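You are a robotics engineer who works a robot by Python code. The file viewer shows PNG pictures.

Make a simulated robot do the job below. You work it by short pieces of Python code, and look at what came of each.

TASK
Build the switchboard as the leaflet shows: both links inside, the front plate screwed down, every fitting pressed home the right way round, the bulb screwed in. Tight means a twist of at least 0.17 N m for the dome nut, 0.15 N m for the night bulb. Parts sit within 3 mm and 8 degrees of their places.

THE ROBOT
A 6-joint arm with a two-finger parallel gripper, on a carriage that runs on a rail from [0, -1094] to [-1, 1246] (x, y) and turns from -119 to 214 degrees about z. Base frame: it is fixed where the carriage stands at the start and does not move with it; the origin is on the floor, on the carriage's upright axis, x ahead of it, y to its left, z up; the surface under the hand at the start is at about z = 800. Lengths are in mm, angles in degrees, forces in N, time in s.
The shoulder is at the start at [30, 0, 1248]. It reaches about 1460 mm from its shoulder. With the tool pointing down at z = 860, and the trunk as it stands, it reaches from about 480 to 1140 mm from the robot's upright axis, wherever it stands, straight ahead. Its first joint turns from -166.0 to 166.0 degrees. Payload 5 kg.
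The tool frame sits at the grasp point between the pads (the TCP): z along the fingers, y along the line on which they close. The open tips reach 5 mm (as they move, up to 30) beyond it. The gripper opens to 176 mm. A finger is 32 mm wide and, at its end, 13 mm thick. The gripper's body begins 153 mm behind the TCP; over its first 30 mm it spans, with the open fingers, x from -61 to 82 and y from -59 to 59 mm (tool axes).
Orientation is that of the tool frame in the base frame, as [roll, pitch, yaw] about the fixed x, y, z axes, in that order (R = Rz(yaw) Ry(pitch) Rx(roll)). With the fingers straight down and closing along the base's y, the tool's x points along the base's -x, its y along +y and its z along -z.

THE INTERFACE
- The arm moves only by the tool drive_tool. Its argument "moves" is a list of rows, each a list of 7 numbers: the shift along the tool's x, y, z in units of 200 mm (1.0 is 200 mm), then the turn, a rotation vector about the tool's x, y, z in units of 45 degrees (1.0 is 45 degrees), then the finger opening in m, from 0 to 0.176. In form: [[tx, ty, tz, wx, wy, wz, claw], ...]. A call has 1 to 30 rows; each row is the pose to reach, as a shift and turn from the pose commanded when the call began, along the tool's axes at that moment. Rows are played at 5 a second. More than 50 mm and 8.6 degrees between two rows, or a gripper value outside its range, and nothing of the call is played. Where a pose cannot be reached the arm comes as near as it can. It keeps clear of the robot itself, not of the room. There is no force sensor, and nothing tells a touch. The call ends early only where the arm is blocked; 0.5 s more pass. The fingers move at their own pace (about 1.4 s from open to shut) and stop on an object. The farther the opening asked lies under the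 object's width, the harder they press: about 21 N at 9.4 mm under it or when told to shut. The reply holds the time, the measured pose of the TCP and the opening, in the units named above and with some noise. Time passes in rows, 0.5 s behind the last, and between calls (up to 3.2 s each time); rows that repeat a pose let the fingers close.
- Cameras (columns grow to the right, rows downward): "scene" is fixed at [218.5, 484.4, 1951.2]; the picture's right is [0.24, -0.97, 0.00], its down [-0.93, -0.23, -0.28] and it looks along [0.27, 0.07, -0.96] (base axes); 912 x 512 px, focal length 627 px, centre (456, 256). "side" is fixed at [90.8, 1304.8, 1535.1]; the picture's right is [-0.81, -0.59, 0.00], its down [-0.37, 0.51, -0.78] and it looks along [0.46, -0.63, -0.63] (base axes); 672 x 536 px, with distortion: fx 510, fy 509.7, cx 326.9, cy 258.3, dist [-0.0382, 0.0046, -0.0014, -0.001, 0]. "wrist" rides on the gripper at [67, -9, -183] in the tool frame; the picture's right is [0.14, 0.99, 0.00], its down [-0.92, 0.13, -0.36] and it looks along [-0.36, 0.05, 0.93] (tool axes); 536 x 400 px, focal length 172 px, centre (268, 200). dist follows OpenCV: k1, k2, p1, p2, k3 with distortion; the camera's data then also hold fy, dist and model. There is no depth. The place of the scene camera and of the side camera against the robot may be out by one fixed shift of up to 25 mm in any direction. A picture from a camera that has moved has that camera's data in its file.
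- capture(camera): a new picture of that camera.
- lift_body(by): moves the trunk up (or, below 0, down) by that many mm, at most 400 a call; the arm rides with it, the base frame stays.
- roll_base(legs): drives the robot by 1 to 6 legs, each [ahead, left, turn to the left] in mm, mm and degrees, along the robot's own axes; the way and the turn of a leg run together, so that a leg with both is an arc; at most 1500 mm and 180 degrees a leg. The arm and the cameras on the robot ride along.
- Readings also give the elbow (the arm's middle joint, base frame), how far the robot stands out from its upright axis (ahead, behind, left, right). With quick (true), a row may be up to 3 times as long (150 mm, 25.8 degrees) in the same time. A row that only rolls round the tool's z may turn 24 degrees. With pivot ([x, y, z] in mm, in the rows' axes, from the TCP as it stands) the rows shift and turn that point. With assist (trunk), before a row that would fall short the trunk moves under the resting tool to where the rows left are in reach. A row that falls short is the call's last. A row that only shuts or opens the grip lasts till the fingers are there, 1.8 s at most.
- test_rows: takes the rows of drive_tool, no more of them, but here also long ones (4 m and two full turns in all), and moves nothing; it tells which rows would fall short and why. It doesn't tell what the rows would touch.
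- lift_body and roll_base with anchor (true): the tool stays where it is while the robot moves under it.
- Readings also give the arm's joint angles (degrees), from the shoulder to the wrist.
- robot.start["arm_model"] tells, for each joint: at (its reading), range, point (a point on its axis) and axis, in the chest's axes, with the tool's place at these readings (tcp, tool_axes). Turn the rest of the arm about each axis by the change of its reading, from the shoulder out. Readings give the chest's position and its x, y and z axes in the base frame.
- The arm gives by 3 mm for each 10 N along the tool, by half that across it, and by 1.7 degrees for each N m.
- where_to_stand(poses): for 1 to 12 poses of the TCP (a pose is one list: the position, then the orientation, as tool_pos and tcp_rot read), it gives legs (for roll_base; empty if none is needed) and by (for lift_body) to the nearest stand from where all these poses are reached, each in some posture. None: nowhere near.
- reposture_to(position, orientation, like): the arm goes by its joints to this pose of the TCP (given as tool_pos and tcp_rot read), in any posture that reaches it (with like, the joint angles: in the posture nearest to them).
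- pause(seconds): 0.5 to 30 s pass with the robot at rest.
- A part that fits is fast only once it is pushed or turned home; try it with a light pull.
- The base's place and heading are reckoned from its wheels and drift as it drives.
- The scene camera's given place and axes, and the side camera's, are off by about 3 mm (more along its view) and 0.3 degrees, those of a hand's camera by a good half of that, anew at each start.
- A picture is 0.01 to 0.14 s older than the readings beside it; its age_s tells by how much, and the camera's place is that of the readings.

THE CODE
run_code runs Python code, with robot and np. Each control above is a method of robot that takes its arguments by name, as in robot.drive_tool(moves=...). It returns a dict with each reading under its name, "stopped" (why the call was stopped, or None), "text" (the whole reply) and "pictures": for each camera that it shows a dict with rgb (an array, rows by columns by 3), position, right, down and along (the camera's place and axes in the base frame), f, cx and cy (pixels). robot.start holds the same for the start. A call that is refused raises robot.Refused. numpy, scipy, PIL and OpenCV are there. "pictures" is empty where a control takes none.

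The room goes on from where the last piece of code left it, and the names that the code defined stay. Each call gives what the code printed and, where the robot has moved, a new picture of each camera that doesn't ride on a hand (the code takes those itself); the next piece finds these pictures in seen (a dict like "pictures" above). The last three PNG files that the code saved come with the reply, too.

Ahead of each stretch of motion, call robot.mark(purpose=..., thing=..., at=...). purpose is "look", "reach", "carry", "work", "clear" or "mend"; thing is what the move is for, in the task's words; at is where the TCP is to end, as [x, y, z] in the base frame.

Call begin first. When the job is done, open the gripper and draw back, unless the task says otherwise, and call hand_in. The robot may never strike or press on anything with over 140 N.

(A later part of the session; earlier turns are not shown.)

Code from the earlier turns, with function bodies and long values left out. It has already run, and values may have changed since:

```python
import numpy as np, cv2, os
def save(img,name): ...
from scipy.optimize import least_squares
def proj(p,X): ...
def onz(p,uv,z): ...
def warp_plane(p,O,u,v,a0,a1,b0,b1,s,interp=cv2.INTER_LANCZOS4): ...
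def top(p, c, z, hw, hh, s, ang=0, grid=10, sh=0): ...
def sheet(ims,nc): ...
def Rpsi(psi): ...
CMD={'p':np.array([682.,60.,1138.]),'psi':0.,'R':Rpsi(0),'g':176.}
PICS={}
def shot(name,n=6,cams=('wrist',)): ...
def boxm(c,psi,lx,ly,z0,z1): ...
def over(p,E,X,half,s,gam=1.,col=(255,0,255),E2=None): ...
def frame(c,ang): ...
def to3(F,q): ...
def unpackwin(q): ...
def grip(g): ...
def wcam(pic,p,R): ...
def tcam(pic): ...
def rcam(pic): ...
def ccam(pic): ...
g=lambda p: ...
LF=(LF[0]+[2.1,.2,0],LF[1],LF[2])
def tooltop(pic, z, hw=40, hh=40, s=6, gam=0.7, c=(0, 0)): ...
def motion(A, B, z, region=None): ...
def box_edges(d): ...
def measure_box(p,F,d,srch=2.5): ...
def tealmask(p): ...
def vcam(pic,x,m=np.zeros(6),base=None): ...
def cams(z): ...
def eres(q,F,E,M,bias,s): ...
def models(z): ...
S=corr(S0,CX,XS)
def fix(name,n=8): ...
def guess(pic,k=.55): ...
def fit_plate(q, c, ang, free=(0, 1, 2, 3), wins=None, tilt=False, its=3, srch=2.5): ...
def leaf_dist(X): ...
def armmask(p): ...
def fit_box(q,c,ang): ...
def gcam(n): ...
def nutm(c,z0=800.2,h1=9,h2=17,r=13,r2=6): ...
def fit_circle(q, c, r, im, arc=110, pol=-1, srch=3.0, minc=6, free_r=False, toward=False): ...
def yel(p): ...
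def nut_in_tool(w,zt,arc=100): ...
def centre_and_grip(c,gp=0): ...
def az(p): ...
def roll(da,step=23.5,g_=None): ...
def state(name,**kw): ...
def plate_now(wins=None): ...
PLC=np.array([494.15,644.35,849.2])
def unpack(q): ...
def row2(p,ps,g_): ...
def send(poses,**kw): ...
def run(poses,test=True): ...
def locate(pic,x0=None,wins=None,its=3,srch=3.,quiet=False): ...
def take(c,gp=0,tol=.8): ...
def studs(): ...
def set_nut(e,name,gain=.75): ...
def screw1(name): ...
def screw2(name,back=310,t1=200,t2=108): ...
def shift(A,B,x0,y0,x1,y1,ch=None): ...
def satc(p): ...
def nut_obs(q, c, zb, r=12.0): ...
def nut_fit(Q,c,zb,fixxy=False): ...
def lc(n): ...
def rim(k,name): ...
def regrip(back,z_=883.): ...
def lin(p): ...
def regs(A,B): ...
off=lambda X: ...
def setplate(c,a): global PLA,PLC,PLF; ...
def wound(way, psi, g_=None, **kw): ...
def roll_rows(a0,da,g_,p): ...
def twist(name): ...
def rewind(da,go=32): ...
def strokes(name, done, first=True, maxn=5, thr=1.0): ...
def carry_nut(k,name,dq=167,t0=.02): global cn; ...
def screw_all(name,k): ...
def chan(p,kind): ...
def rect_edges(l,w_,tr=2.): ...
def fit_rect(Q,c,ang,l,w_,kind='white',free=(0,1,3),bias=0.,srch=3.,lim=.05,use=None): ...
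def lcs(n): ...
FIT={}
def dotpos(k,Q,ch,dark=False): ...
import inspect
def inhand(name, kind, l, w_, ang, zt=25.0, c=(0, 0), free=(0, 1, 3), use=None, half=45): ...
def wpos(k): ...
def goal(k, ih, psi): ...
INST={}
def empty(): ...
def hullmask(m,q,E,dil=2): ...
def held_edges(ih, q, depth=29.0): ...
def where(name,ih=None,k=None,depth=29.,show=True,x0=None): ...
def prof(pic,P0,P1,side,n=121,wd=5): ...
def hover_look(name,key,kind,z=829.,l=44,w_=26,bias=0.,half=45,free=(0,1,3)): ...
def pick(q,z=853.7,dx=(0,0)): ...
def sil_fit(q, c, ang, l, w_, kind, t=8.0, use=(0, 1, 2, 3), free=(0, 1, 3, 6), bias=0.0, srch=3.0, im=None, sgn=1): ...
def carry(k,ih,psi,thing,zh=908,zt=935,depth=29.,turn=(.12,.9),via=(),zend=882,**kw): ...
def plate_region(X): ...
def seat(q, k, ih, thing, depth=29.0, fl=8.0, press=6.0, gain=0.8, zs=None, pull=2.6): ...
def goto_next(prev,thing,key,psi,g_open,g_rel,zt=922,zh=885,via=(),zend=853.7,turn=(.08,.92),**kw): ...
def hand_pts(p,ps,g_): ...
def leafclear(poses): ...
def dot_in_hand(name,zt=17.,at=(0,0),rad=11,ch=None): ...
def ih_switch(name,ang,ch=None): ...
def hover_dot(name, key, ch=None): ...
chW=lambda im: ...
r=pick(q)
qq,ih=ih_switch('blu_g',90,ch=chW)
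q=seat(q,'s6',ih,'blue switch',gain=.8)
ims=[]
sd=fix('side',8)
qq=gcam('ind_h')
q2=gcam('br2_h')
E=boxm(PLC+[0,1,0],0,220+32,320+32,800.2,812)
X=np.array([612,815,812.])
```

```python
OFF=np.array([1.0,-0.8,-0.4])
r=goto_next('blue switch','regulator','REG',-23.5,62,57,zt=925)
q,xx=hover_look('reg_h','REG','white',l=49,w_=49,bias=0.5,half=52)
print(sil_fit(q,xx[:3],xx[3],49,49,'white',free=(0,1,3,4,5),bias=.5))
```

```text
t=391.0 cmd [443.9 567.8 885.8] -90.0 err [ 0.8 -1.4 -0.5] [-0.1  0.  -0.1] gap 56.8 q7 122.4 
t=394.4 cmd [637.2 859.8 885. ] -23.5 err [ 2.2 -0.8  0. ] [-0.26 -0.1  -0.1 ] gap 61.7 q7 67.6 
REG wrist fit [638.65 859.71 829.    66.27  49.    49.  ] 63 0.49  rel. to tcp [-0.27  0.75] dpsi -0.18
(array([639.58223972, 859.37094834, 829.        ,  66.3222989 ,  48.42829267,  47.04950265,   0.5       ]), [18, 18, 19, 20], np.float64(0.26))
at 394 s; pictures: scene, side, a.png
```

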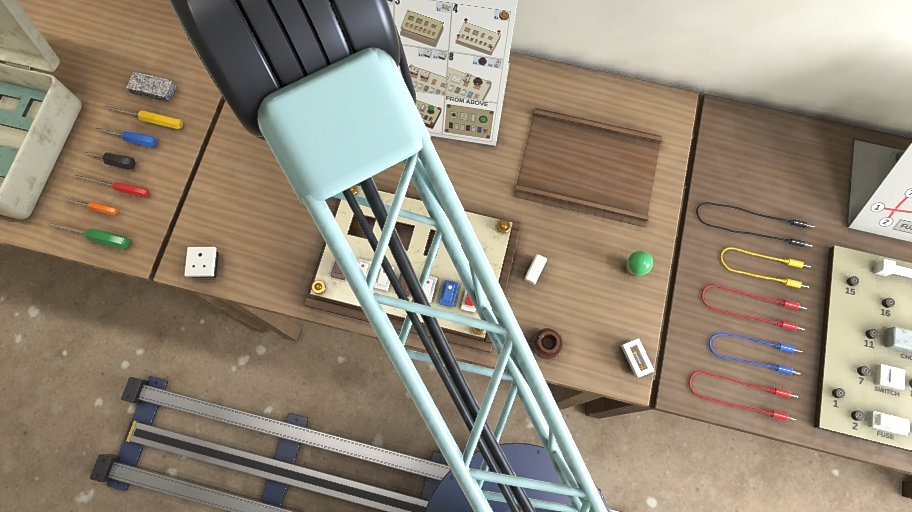

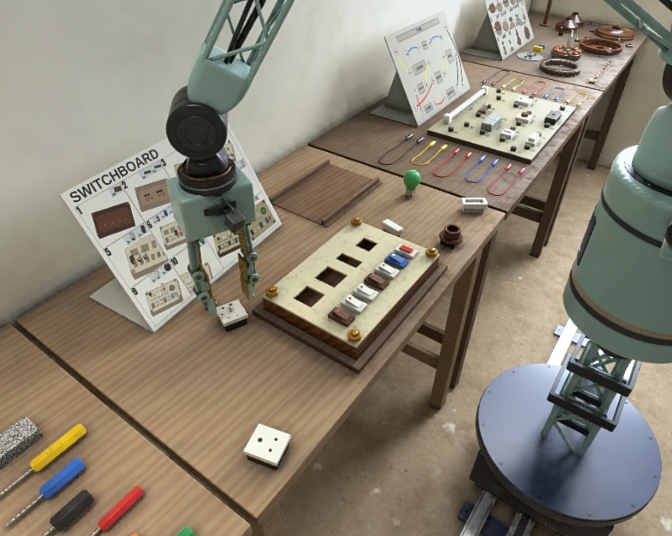

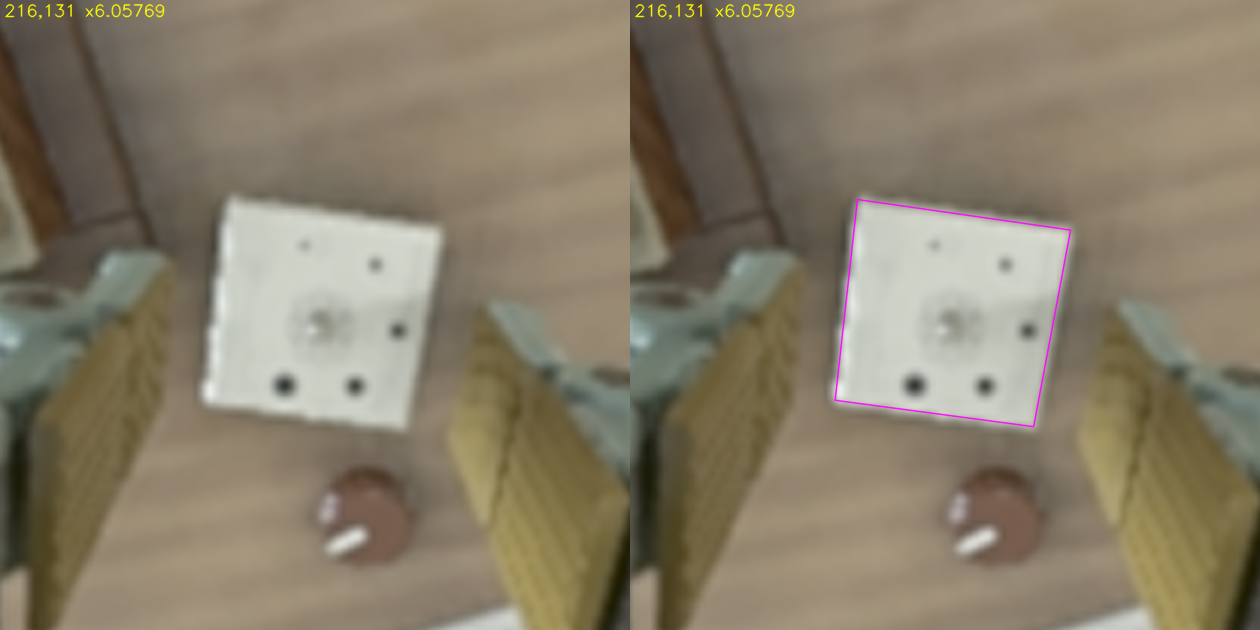

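```python
q['d']=np.array([.3,.55])
r=pick(q)
def dark_dots(qq,pts,z,rad=3.6):
    im=cv2.GaussianBlur(qq['rgb'].mean(2),(0,0),.6); out=[]
    for P in pts:
        u=proj(qq,[[P[0],P[1],z]])[0]
        for it in range(4):
            x0,y0=int(u[0])-8,int(u[1])-8; sub=im[y0:y0+17,x0:x0+17]; yy,xx=np.mgrid[:17,:17]; dd=np.hypot(xx+x0+.5-u[0],yy+y0+.5-u[1])
            bg=np.median(sub[(dd>rad)&(dd<rad+1.3)]); wt=np.clip(bg-sub,0,None)*(dd<rad); wt=np.clip(wt-.3*wt.max(),0,None)
            u=np.array([(wt*xx).sum(),(wt*yy).sum()])/wt.sum()+[x0+.5,y0+.5]
        out.append(onz(qq,u,z)[:2])
    return np.array(out)
w=shot('reg_g',6); qq=wcam(w,np.zeros(3),Rpsi(0)); zt=24.5+.5*(w['read']['tool_pos'][2]-w['cmd']['p'][2]+.5)
def reg_dots(qq,zt,c=(0,0),a0=90):
    an=np.radians(a0+np.array([110,55,0,-55,-110])); Pd=dark_dots(qq,np.c_[c[0]+18.5*np.cos(an),c[1]+18.5*np.sin(an)],-zt+.2)
    s=least_squares(lambda y:(np.c_[y[0]+y[2]*np.cos(np.radians(y[3]+y[4]*np.arange(2,-3,-1))),y[1]+y[2]*np.sin(np.radians(y[3]+y[4]*np.arange(2,-3,-1)))]-Pd).ravel(),[c[0],c[1],18.5,a0,55])
    return s.x.round(2),np.abs(s.fun).max().round(2)
rd=reg_dots(qq,zt); print(zt,rd)
sf=sil_fit(qq,[0,0,-zt],90,48,48,'white',use=(2,3),free=(0,3,6)); print(sf)
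ih=np.array([(rd[0][0]+sf[0][0])/2,0,-zt,90,48,48.])
E=boxm(ih,90,48,48,-zt,-zt-8)
save(np.hstack([over(qq,[],ih[:3],35,9,.7),over(qq,E,ih[:3],35,9,.7)]),'b.png')
OFF=np.array([0.6,-2.6,-0.4])
if abs(r['finger_gap']-48.5)<1.5 and abs(ih[0])<2.5 and abs(rd[0][0]-sf[0][0])<.8:
    q=carry('reg',ih,-90,'regulator'); print(reg_dots(wcam(PICS['reg_h'],np.zeros(3),Rpsi(0)),zt))
```

```text
t=395.9 cmd [637.5 860.3 853.7] -23.7 err [ 1. -1.  0.] [-0.17 -0.14 -0.02] gap 61.7 q7 67.6 
t=396.9 cmd [637.5 860.3 853.7] -23.7 err [ 0.9 -1.   0. ] [-0.17 -0.14 -0.02] gap 49.0 q7 67.6 
24.75 (array([-0.02,  1.39, 18.41, 89.9 , 57.15]), np.float64(1.14))
(array([  0.30392872,   0.        , -24.75      ,  89.73502503,  48.        ,  48.        ,   0.22034281]), [21, 22], np.float64(0.38))
t=399.9 cmd [528.9 755.6 908. ] -90.0 err [1.1 0.8 0.7] [-0.3  0.  -0.2] gap 49.0 q7 134.0 
located [ 0.55 -2.02 -0.46  0.08  0.03 -0.22] 56 0.36
   true tcp [529.48 753.59 907.54] twist -0.22
   part foot [529.45 753.52 853.79] top [529.47 753.48 882.79] -> move by [ 0.08 -0.66] turn by 0.08
(array([ 0.04,  0.53, 18.43, 89.95, 55.77]), np.float64(0.21))
at 400 s; pictures: scene, side, b.png, a.png
```

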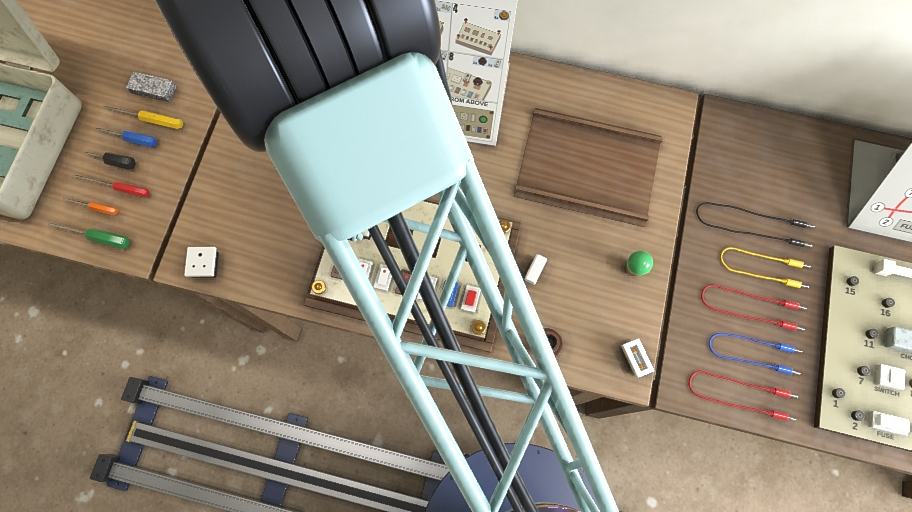

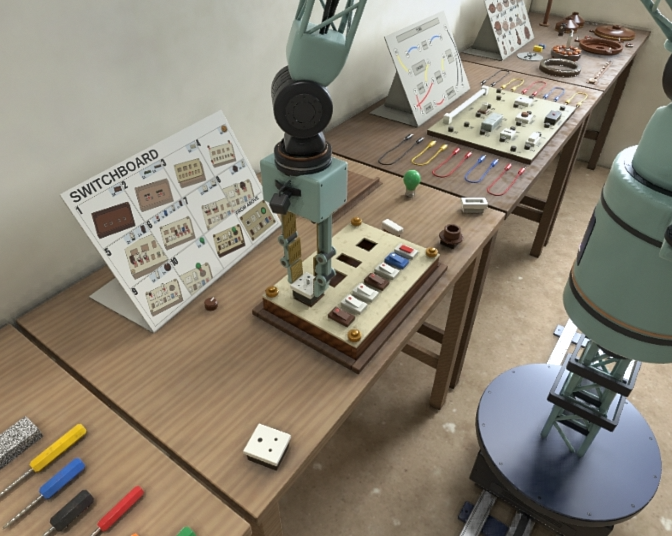

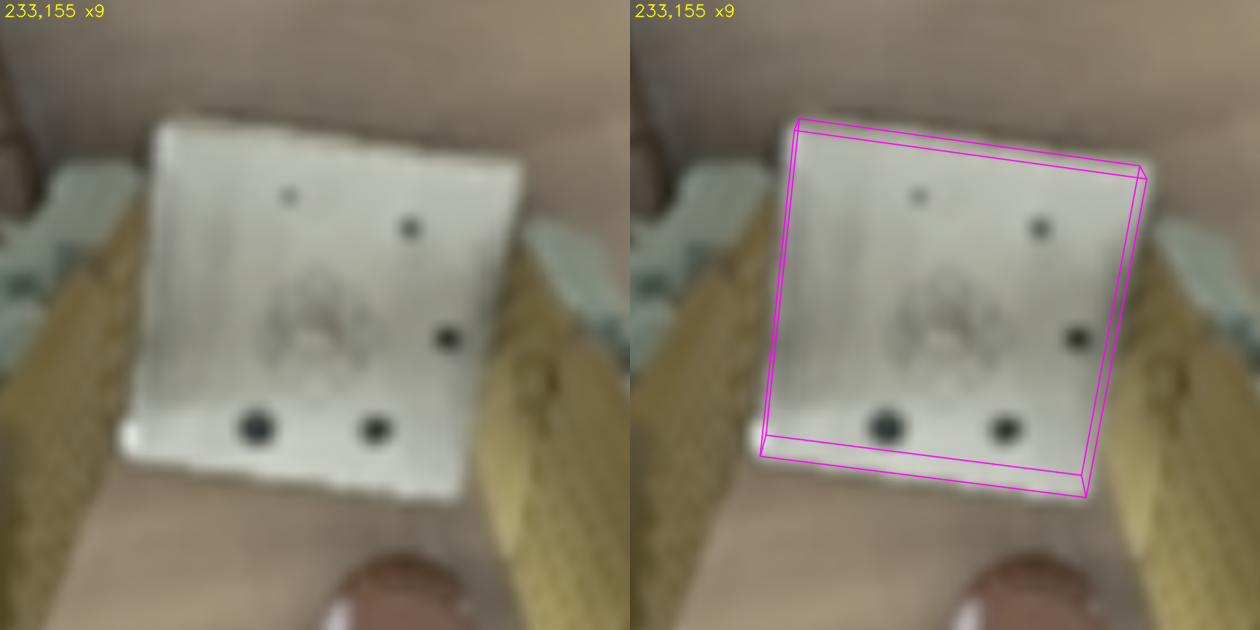

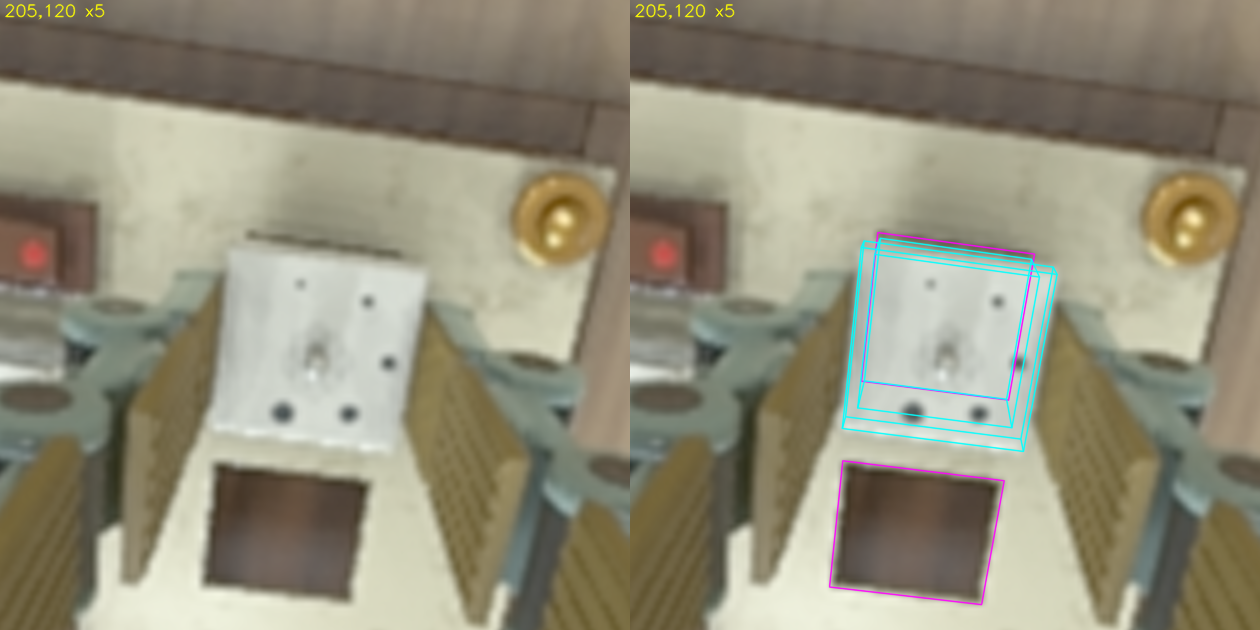

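```python
q=seat(q,'reg',ih,'regulator',gain=.75); print([reg_dots(wcam(PICS[n_],np.zeros(3),Rpsi(0)),zt) for n_ in('reg_p','reg_t') if n_ in PICS])
```

```text
t=401.0 cmd [529.  755.1 896.9] -90.0 err [ 1.3  0.4 -0.8] [-0.3  0.  -0.2] gap 49.0 q7 134.0 
t=402.2 cmd [529.  755.1 876.4] -90.0 err [0.5 0.1 7. ] [-0.3  0.  -0.2] gap 49.0 q7 134.1 
located [ 0.53 -2.25  6.7   0.16  0.1  -0.2 ] 50 0.47
   true tcp [529.52 752.86 883.08] twist -0.2
   part foot [529.43 752.87 829.33] top [529.48 752.79 858.33] -> move by [ 0.1  -0.01] turn by 0.07
t=403.0 cmd [529.  755.1 886.1] -90.0 err [ 1.8  0.8 -0.4] [-0.3  0.2 -0.1] gap 49.0 q7 133.6 
located [ 1.02 -2.   -0.31  0.15  0.22 -0.18] 50 0.48
   true tcp [530.01 753.12 885.8 ] twist -0.18
   part foot [529.81 753.12 832.05] top [529.92 753.04 861.05] -> move by [-0.28 -0.25] turn by 0.05
pull: hand moved (array([-0.05,  0.48,  2.64, -0.12, -0.1 ,  0.2 ]), 62, np.float64(1.62))
[(array([ 0.07,  0.49, 18.44, 89.94, 55.69]), np.float64(0.19)), (array([ 0.06,  0.53, 18.45, 89.98, 55.76]), np.float64(0.24))]
at 403 s; pictures: scene, side, a.png
```

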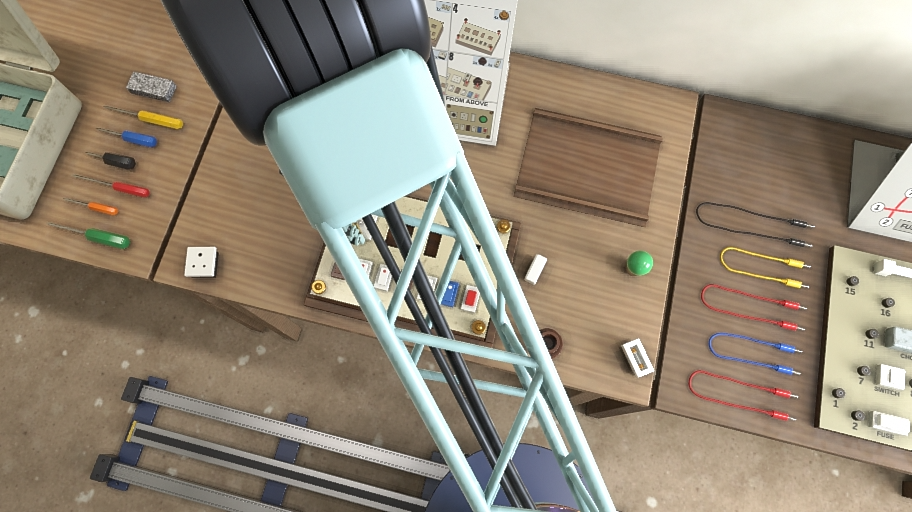

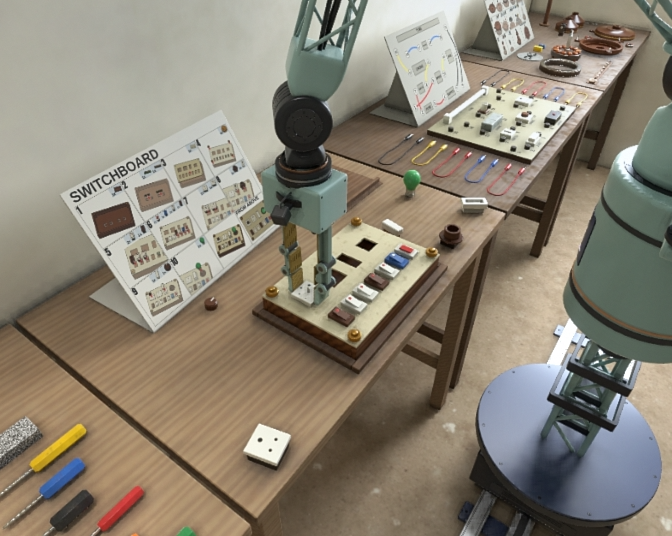

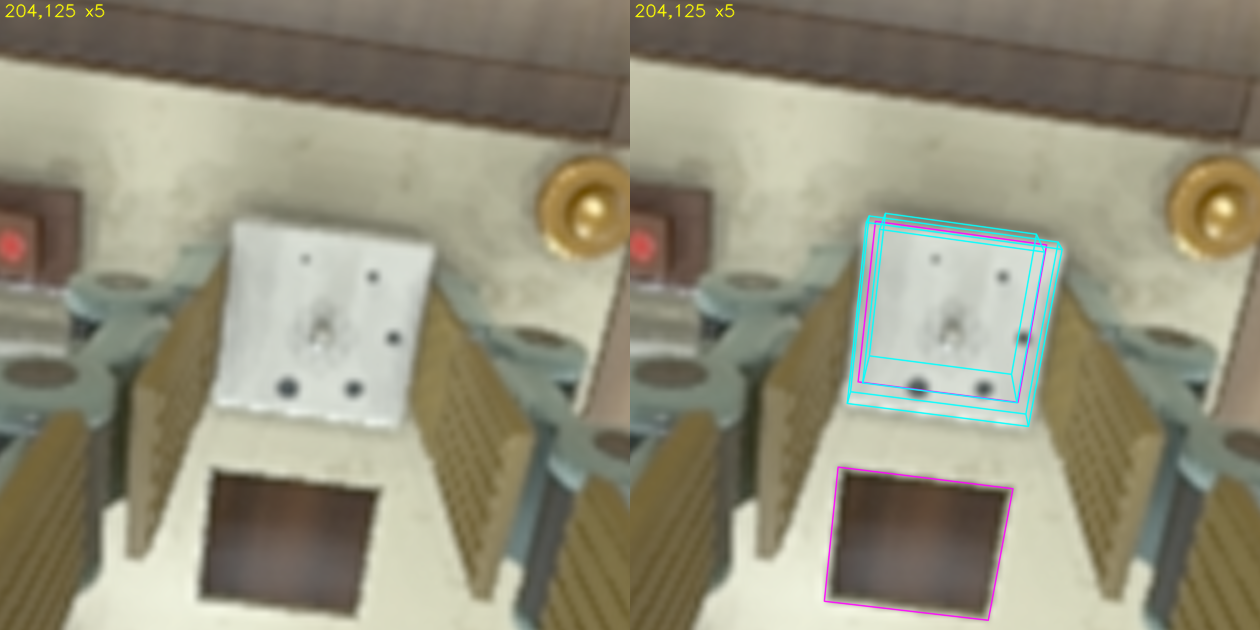

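```python
p=CMD['p'].copy()
robot.mark(purpose='work',thing='regulator',at=[529,755,882])
r=send([(np.r_[p[:2],z_],-90,0) for z_ in(881,877,874.5,873)])
q=where('reg_p2',ih,'reg'); print(reg_dots(wcam(PICS['reg_p2'],np.zeros(3),Rpsi(0)),zt))
print(motion(PICS['reg_p'],PICS['reg_p2'],849.2,region=plate_region))
sd=fix('side',8); E=boxm(wpos('reg')+[-.5,1.5,0],0,48,48,849.2,857.2)
save(np.hstack([over(sd,[],wpos('reg')+[0,0,10],28,11,.7),over(sd,E,wpos('reg')+[0,0,10],28,11,.7)]),'b.png')
```

```text
t=404.1 cmd [529.  755.1 873. ] -90.0 err [ 1.2 -0.6  8.6] [-0.  -0.  -0.3] gap 49.0 q7 133.7 
located [ 2.91 -3.27  8.1   0.07  1.42 -0.25] 49 0.32
   true tcp [531.9  751.85 881.1 ] twist -0.25
   part foot [530.56 751.77 827.37] top [531.28 751.74 856.36] -> move by [-1.03  1.09] turn by 0.12
(array([ 0.17,  0.46, 18.48, 90.  , 55.61]), np.float64(0.17))
(array([ 0.03, -0.05, -0.18,  0.08, -0.14,  0.08]), 63, np.float64(1.39))
at 404 s; pictures: scene, side, a.png, b.png
```

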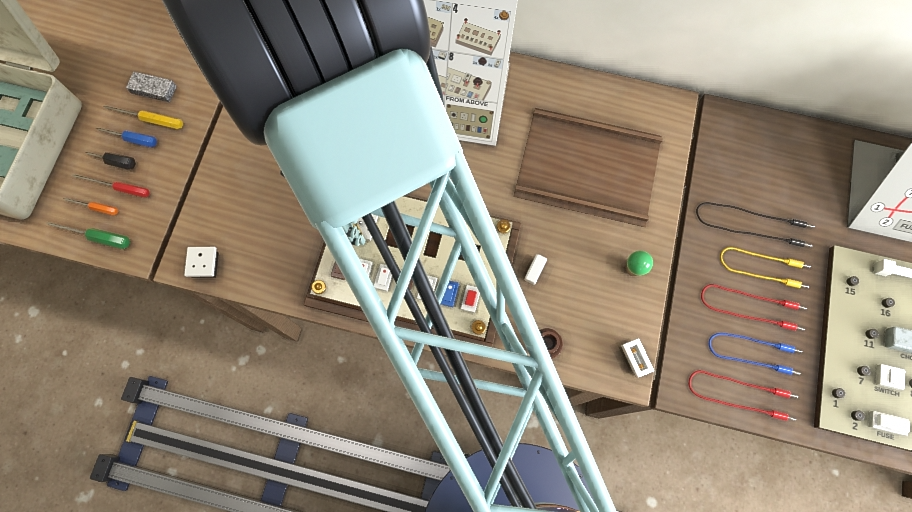

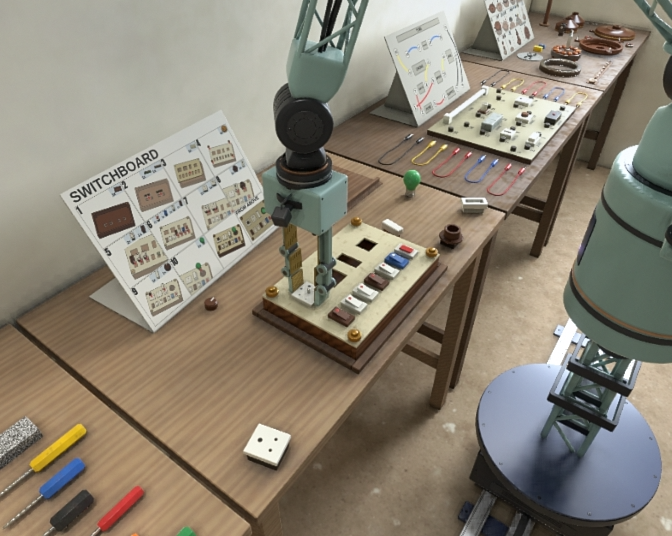

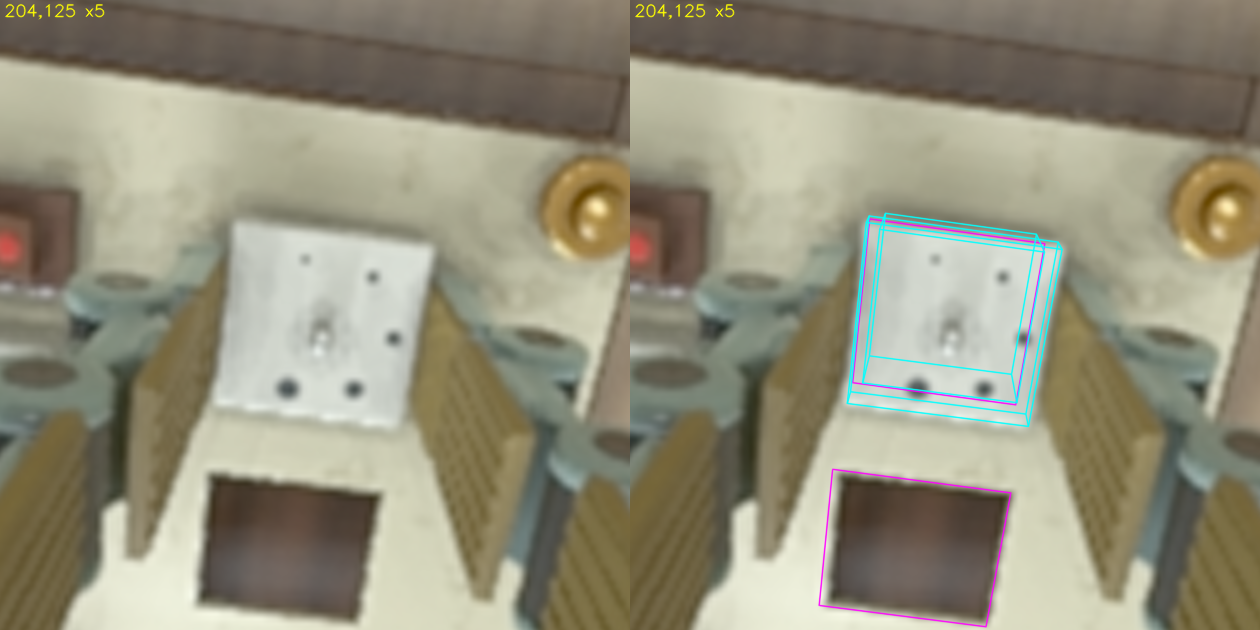

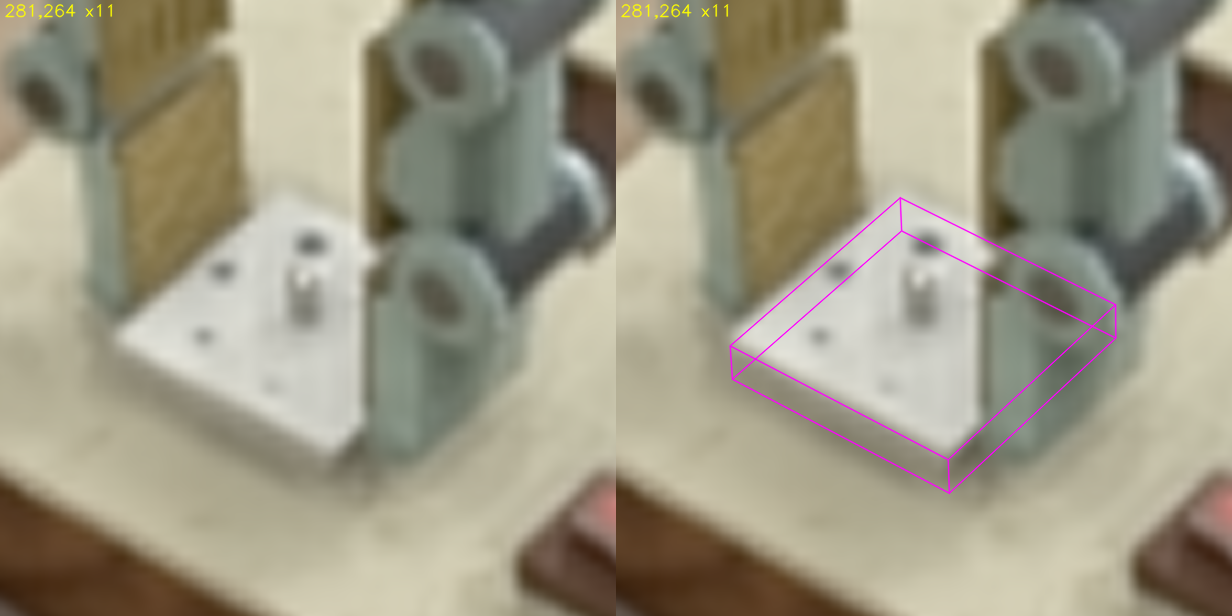

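```python
r=send([(np.r_[p[:2],z_],-90,0) for z_ in(880,885.6)])
w=shot('reg_t2',5)
print(motion(PICS['reg_p2'],PICS['reg_t2'],849.2,region=plate_region)); print(reg_dots(wcam(PICS['reg_t2'],np.zeros(3),Rpsi(0)),zt))
sd2=fix('side',8)
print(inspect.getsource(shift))
print('side shift of the regulator',shift(sd,sd2,292,283,313,306,1))
```

```text
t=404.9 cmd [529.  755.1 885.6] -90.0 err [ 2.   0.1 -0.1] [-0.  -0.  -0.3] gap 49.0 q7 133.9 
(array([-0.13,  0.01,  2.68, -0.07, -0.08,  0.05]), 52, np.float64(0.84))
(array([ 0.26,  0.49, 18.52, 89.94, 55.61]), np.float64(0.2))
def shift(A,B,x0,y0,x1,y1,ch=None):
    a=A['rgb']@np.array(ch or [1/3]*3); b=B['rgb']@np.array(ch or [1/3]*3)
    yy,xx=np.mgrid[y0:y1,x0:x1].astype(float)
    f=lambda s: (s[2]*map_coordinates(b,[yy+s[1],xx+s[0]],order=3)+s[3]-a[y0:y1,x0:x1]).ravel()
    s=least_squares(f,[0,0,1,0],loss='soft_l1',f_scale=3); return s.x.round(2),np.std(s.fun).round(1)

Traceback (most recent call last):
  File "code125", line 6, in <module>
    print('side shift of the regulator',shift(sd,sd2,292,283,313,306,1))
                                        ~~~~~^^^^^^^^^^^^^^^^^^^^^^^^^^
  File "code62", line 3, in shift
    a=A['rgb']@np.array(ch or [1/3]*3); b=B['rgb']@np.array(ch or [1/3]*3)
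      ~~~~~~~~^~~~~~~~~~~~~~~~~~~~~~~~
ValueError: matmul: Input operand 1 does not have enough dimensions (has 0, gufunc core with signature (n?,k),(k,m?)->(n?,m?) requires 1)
at 405 s; pictures: scene, side
```

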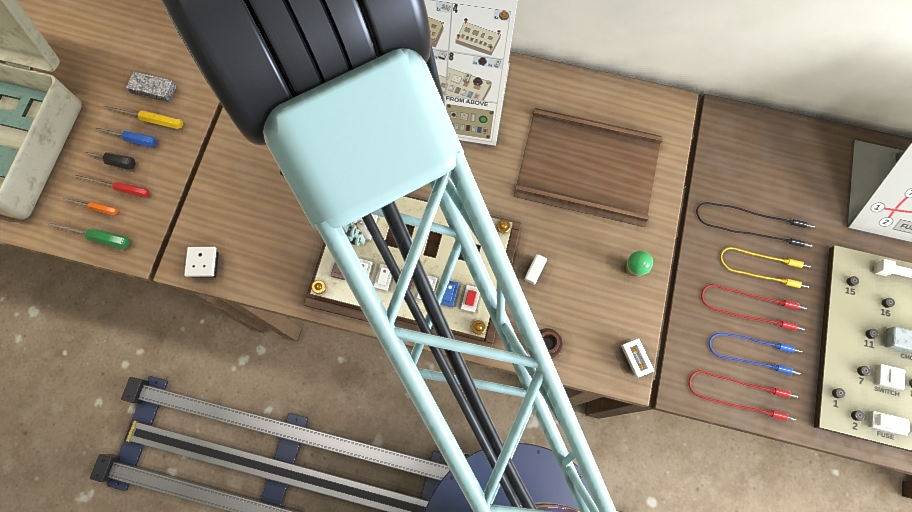

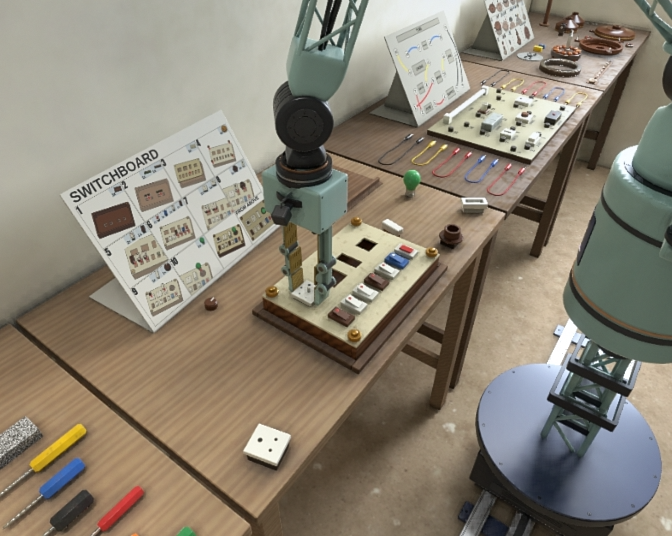

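```python
print(LF); print(list(PICS.keys()))
def leafview(nm,u0,u1,v0,v1,s):
    qq=gcam(nm) if isinstance(nm,str) else nm
    return np.clip(warp_plane(qq,LF[0],LF[1],LF[2],u0,u1,v0,v1,s,cv2.INTER_CUBIC),0,255)
save(np.vstack([np.hstack([leafview(n_,0,422,0,297,1.5) for n_ in pair]) for pair in(('ind_h','ind_g'),('br2_h','br2_g'))]),'a.png')
```

```text
(array([734.16383102, 971.67128733, 807.90984855]), array([ 0.08377872, -0.99648263, -0.00186975]), array([0.50349955, 0.04071208, 0.86303576]))
['lg_h', 'lg_h_scene', 'lg_h_side', 'lg_h2', 'lg_h2_scene', 'lg_h2_side', 'lg_h3', 'lg_h3_scene', 'lg_h3_side', 'lg_g', 'lg_g_side', 'lg_c', 'lg_p', 'lg_p_side', 'lg_s', 'lg_s_side', 'lg_s2', 'lg_s3', 'lb_g', 'lb_p', 'lb_s', 'lb_s2', 'pl_h', 'pl_g', 'pl_l', 'pl_p', 'pl_p_side', 'pl_p_scene', 'pl_p2', 'pl_s', 'pl_s_side', 'pl_s_scene', 'n1_g', 'n1_c', 'n1_p', 'n1_d', 'n1_d2', 'n1_t1', 'n1_t2', 'n1_o', 'n1_o2', 'n1_c2', 'n1_t3', 'n1_t4', 'n1_t4b', 'n1_t5', 'n1_r', 'n1_c3', 'n1_t6', 'n1_t7', 'n1_t8', 'n2_g', 'n2_c', 'n2_p', 'n2_d', 'n2_t1', 'n2_c2', 'n2_t2', 'n2_t3', 'n2_o3', 'n2_c3', 'n2_t4', 'n2_t5', 'n2_t6', 'n2_t7', 'n2_t8', 'n2_c5', 'n2_t9', 'n2_c6', 'n2_t10', 'n2_r', 'n1_g4', 'n1_s965', 'n1_s1299', 'n1_s1633', 'n1_r2', 'n3_g', 'n3_c', 'n3_p', 'n3_d', 'n3_s1', 'n3_s2', 'n3_s3', 'n3_s4', 'n3_s5', 'n3_c6', 'n3_s6', 'n3_s7', 'n3_s8', 'n3_s9', 'n4_g', 'n4_c', 'n4_p', 'n4_d', 'n4_s1', 'n4_s2', 'n4_s3', 'n4_s4', 'n4_s5', 'n4_s6', 'n4_s7', 'n4_r', 'pre_roll', 'afterroll', 'br2_h', 'br2_g', 's1_h', 's1_i', 's1_p', 's1_t', 'w2_h', 'w2_g', 's2_h', 's2_p', 's2_t', 'w1_h', 'w1_g', 's3_h', 's3_p', 's3_t', 'w3_h', 'w3_g', 's5_h', 's5_p', 's5_t', 'ind_h', 'ind_g', 's7_h', 's7_p', 's7_t', 'br1_h', 'br1_g', 's4_h', 's4_p', 's4_t', 'blu_h', 'blu_g', 's6_h', 's6_p', 's6_t', 'reg_h', 'reg_g', 'reg_p',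 'reg_t', 'reg_p2', 'reg_t2']
at 405 s; pictures: a.png
```

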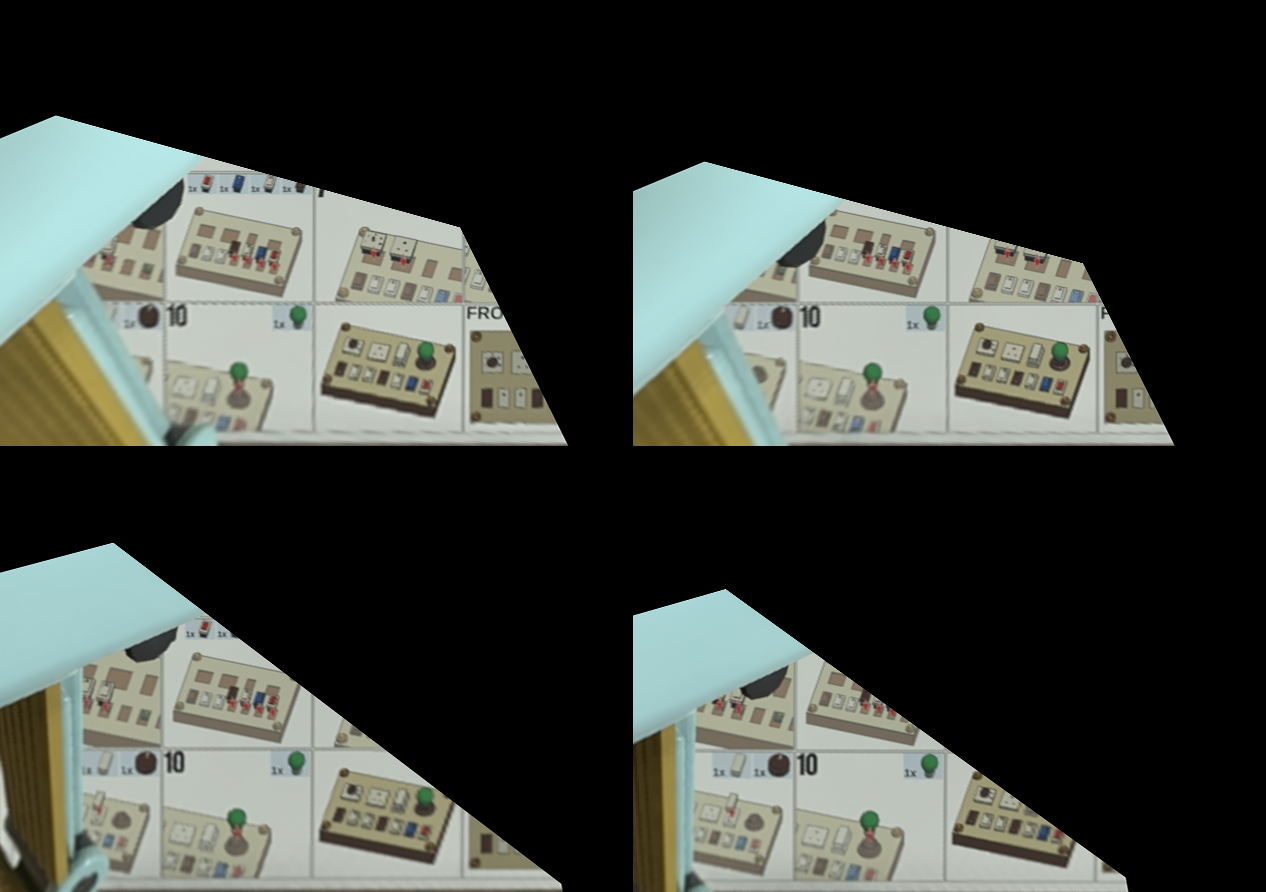

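```python
def lv(nm,u,v,h,s):
    im=leafview(nm,u-h,u+h,v-h,v+h,s); lo,hi=np.percentile(im,1),np.percentile(im,99.5); return np.clip((im-lo)/(hi-lo)*255,0,255)
ims=[lv('ind_h',258,133,24,9),lv('ind_h',334,54,24,9),lv('ind_g',334,54,24,9),lv('ind_h',242,64,24,9),lv('ind_g',242,64,24,9),lv(S,258,133,24,9)]
save(sheet(ims,3),'a.png')
best=[]
for nm in PICS:
    pc=PICS[nm]
    if pc.get('cam')!='wrist': continue
    qq=gcam(nm)
    for (u,v) in((250,135),(328,55)):
        X=LF[0]+u*LF[1]+v*LF[2]; uv=proj(qq,[X,X+LF[1],X+LF[2]])
        if (X-qq['position'])@qq['along']>20 and 8<uv[0,0]<528 and 8<uv[0,1]<262+uv[0,0]*.05: best.append((round(abs(np.linalg.det(uv[1:]-uv[0]))**.5,2),nm,u,uv[0].round()))
best.sort(key=lambda b:-b[0]); print(best[:20])
```

```text
[(np.float64(1.71), 'ind_h', 250, array([ 62., 113.])), (np.float64(1.5), 'ind_g', 328, array([133.,   9.])), (np.float64(1.17), 'n1_t5', 328, array([481., 110.])), (np.float64(1.16), 'n1_r', 328, array([481., 111.])), (np.float64(1.16), 'n1_t7', 328, array([481., 113.])), (np.float64(1.16), 'ind_h', 328, array([156.,  33.])), (np.float64(1.09), 'reg_h', 250, array([512., 254.])), (np.float64(1.08), 'lb_g', 328, array([148., 187.])), (np.float64(0.99), 'n1_t4', 328, array([469., 174.])), (np.float64(0.98), 'n1_t4b', 328, array([468., 174.])), (np.float64(0.97), 's4_p', 328, array([520., 220.])), (np.float64(0.97), 's4_t', 328, array([520., 220.])), (np.float64(0.93), 'n3_d', 328, array([475., 125.])), (np.float64(0.89), 'n3_p', 328, array([467., 125.])), (np.float64(0.85), 's4_h', 328, array([496., 210.])), (np.float64(0.73), 'n1_t6', 328, array([408., 263.])), (np.float64(0.72), 'reg_p2', 328, array([426., 277.])), (np.float64(0.69), 'n3_s5', 328, array([427., 247.])), (np.float64(0.69), 'reg_p', 328, array([422., 274.])),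 (np.float64(0.69), 'reg_t', 328, array([421., 273.]))]
at 405 s; pictures: a.png
```

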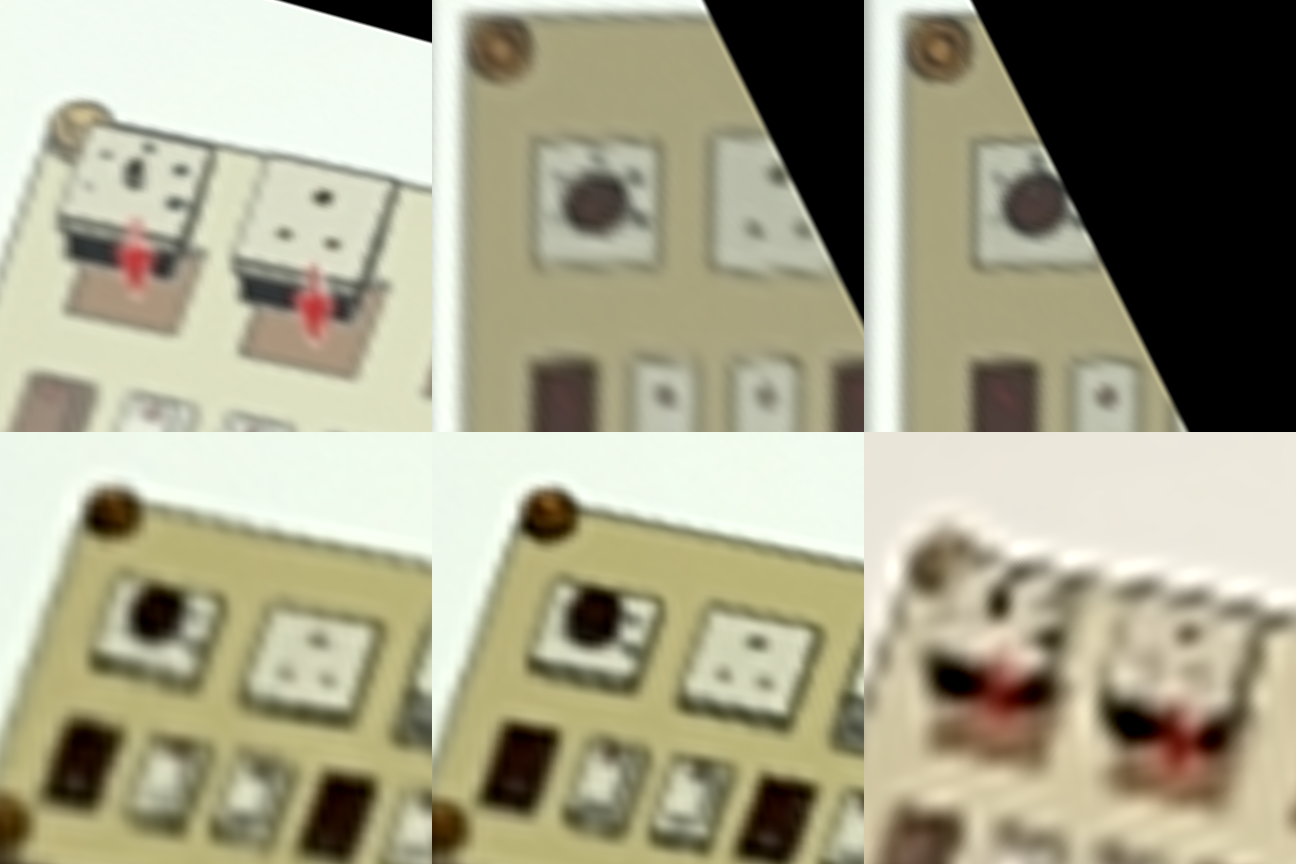

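```python
for n_ in('lb_g','lb_s2','lg_g','lg_s3'): print(n_,PICS[n_]['cmd']['p'],PICS[n_]['cmd']['psi'],PICS[n_]['read']['tool_pos'],PICS[n_]['read']['finger_gap'])
print('reg window',wpos('reg'))
sd2=fix('side',8)
print('side shift of the regulator',shift(sd,sd2,292,283,313,306))
E=boxm(wpos('reg')+[-.5,1.5,0],0,48,48,849.2,857.2)
for k_ in('s1','s2','s3'): E+=boxm(wpos(k_)+[-.5,1.5,0],0,44,26,849.2,857.2)
X=wpos('reg')+[-40,-10,10]
save(np.vstack([np.hstack([over(c_,[],X,42,7.5,.7) for c_ in(sd,sd2)]),np.hstack([over(c_,E,X,42,7.5,.7) for c_ in(sd,sd2)])]),'a.png')
qq=gcam('pl_p'); 
save(np.hstack([np.clip(top(S,PLC,815,170,120,2.2),0,255),]),'b.png')
```

```text
lb_g [691.2 717.2 835.8] 55.3 [691.5, 718.0, 836.9] 28.6
lb_s2 [482.  705.5 846.5] 90.1 [481.9, 705.9, 845.2] 8.2
lg_g [718.6 540.6 835.3] 64.6 [719.2, 540.4, 835.1] 32.6
lg_s3 [483.  585.6 846.5] 90.1 [482.5, 585.6, 844.5] 7.8
reg window [529.53105773 752.86725339 849.2       ]
side shift of the regulator (array([-0.01, -1.17,  0.93, 10.04]), np.float64(7.0))
at 405 s; pictures: a.png, b.png
```

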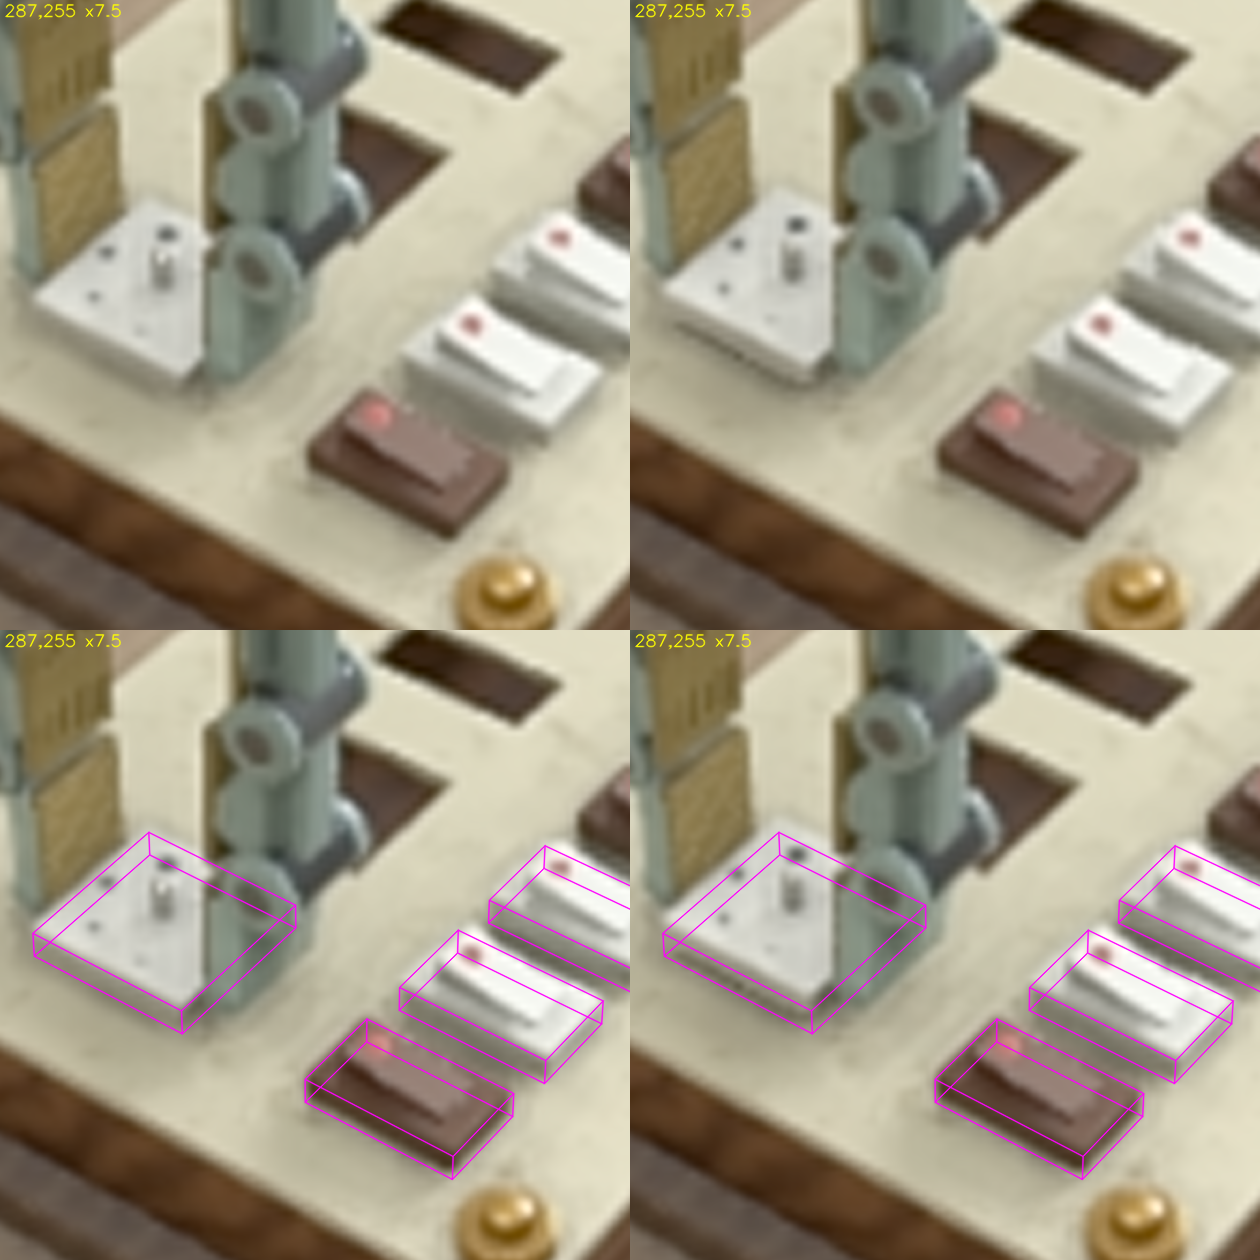

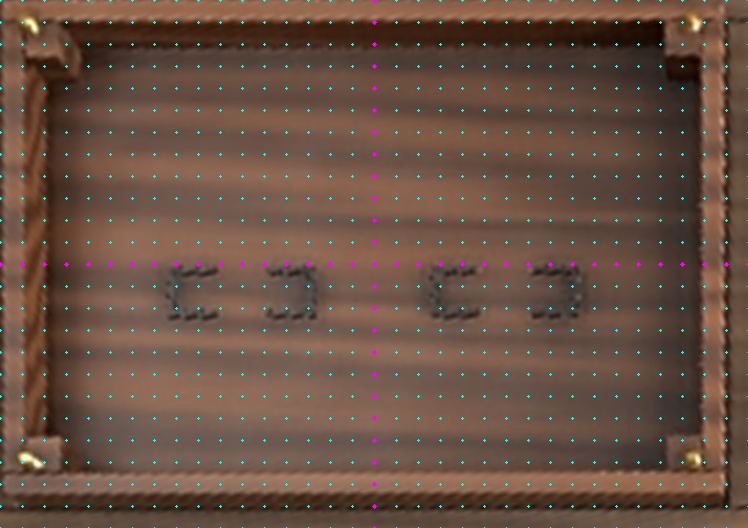

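```python
robot.mark(purpose='work',thing='regulator',at=[529,755,882])
r=send([(np.r_[p[:2],z_],-90,0) for z_ in(880,875,871,868.5,868.5)])
w=shot('reg_p3',5)
print(motion(PICS['reg_p2'],PICS['reg_p3'],849.2,region=plate_region)); print(reg_dots(wcam(PICS['reg_p3'],np.zeros(3),Rpsi(0)),zt))
sd3=fix('side',8)
print('side shift of the regulator',shift(sd,sd3,292,283,313,306))
print('side shift of the knuckle',shift(sd,sd3,316,268,330,297))
```

```text
t=405.9 cmd [529.  755.1 868.5] -90.0 err [ 1.4 -0.2 10.9] [ 0.1 -0.  -0.3] gap 49.0 q7 133.7 
(array([ 0.14,  0.46, -3.53,  0.02,  0.11, -0.05]), 53, np.float64(0.85))
(array([ 1.84,  0.6 , 18.81, 89.89, 55.51]), np.float64(0.14))
side shift of the regulator (array([-0.01,  0.06,  0.97,  4.71]), np.float64(3.8))
side shift of the knuckle (array([-0.03,  1.79,  0.97,  1.26]), np.float64(4.7))
at 406 s; pictures: scene, side
```

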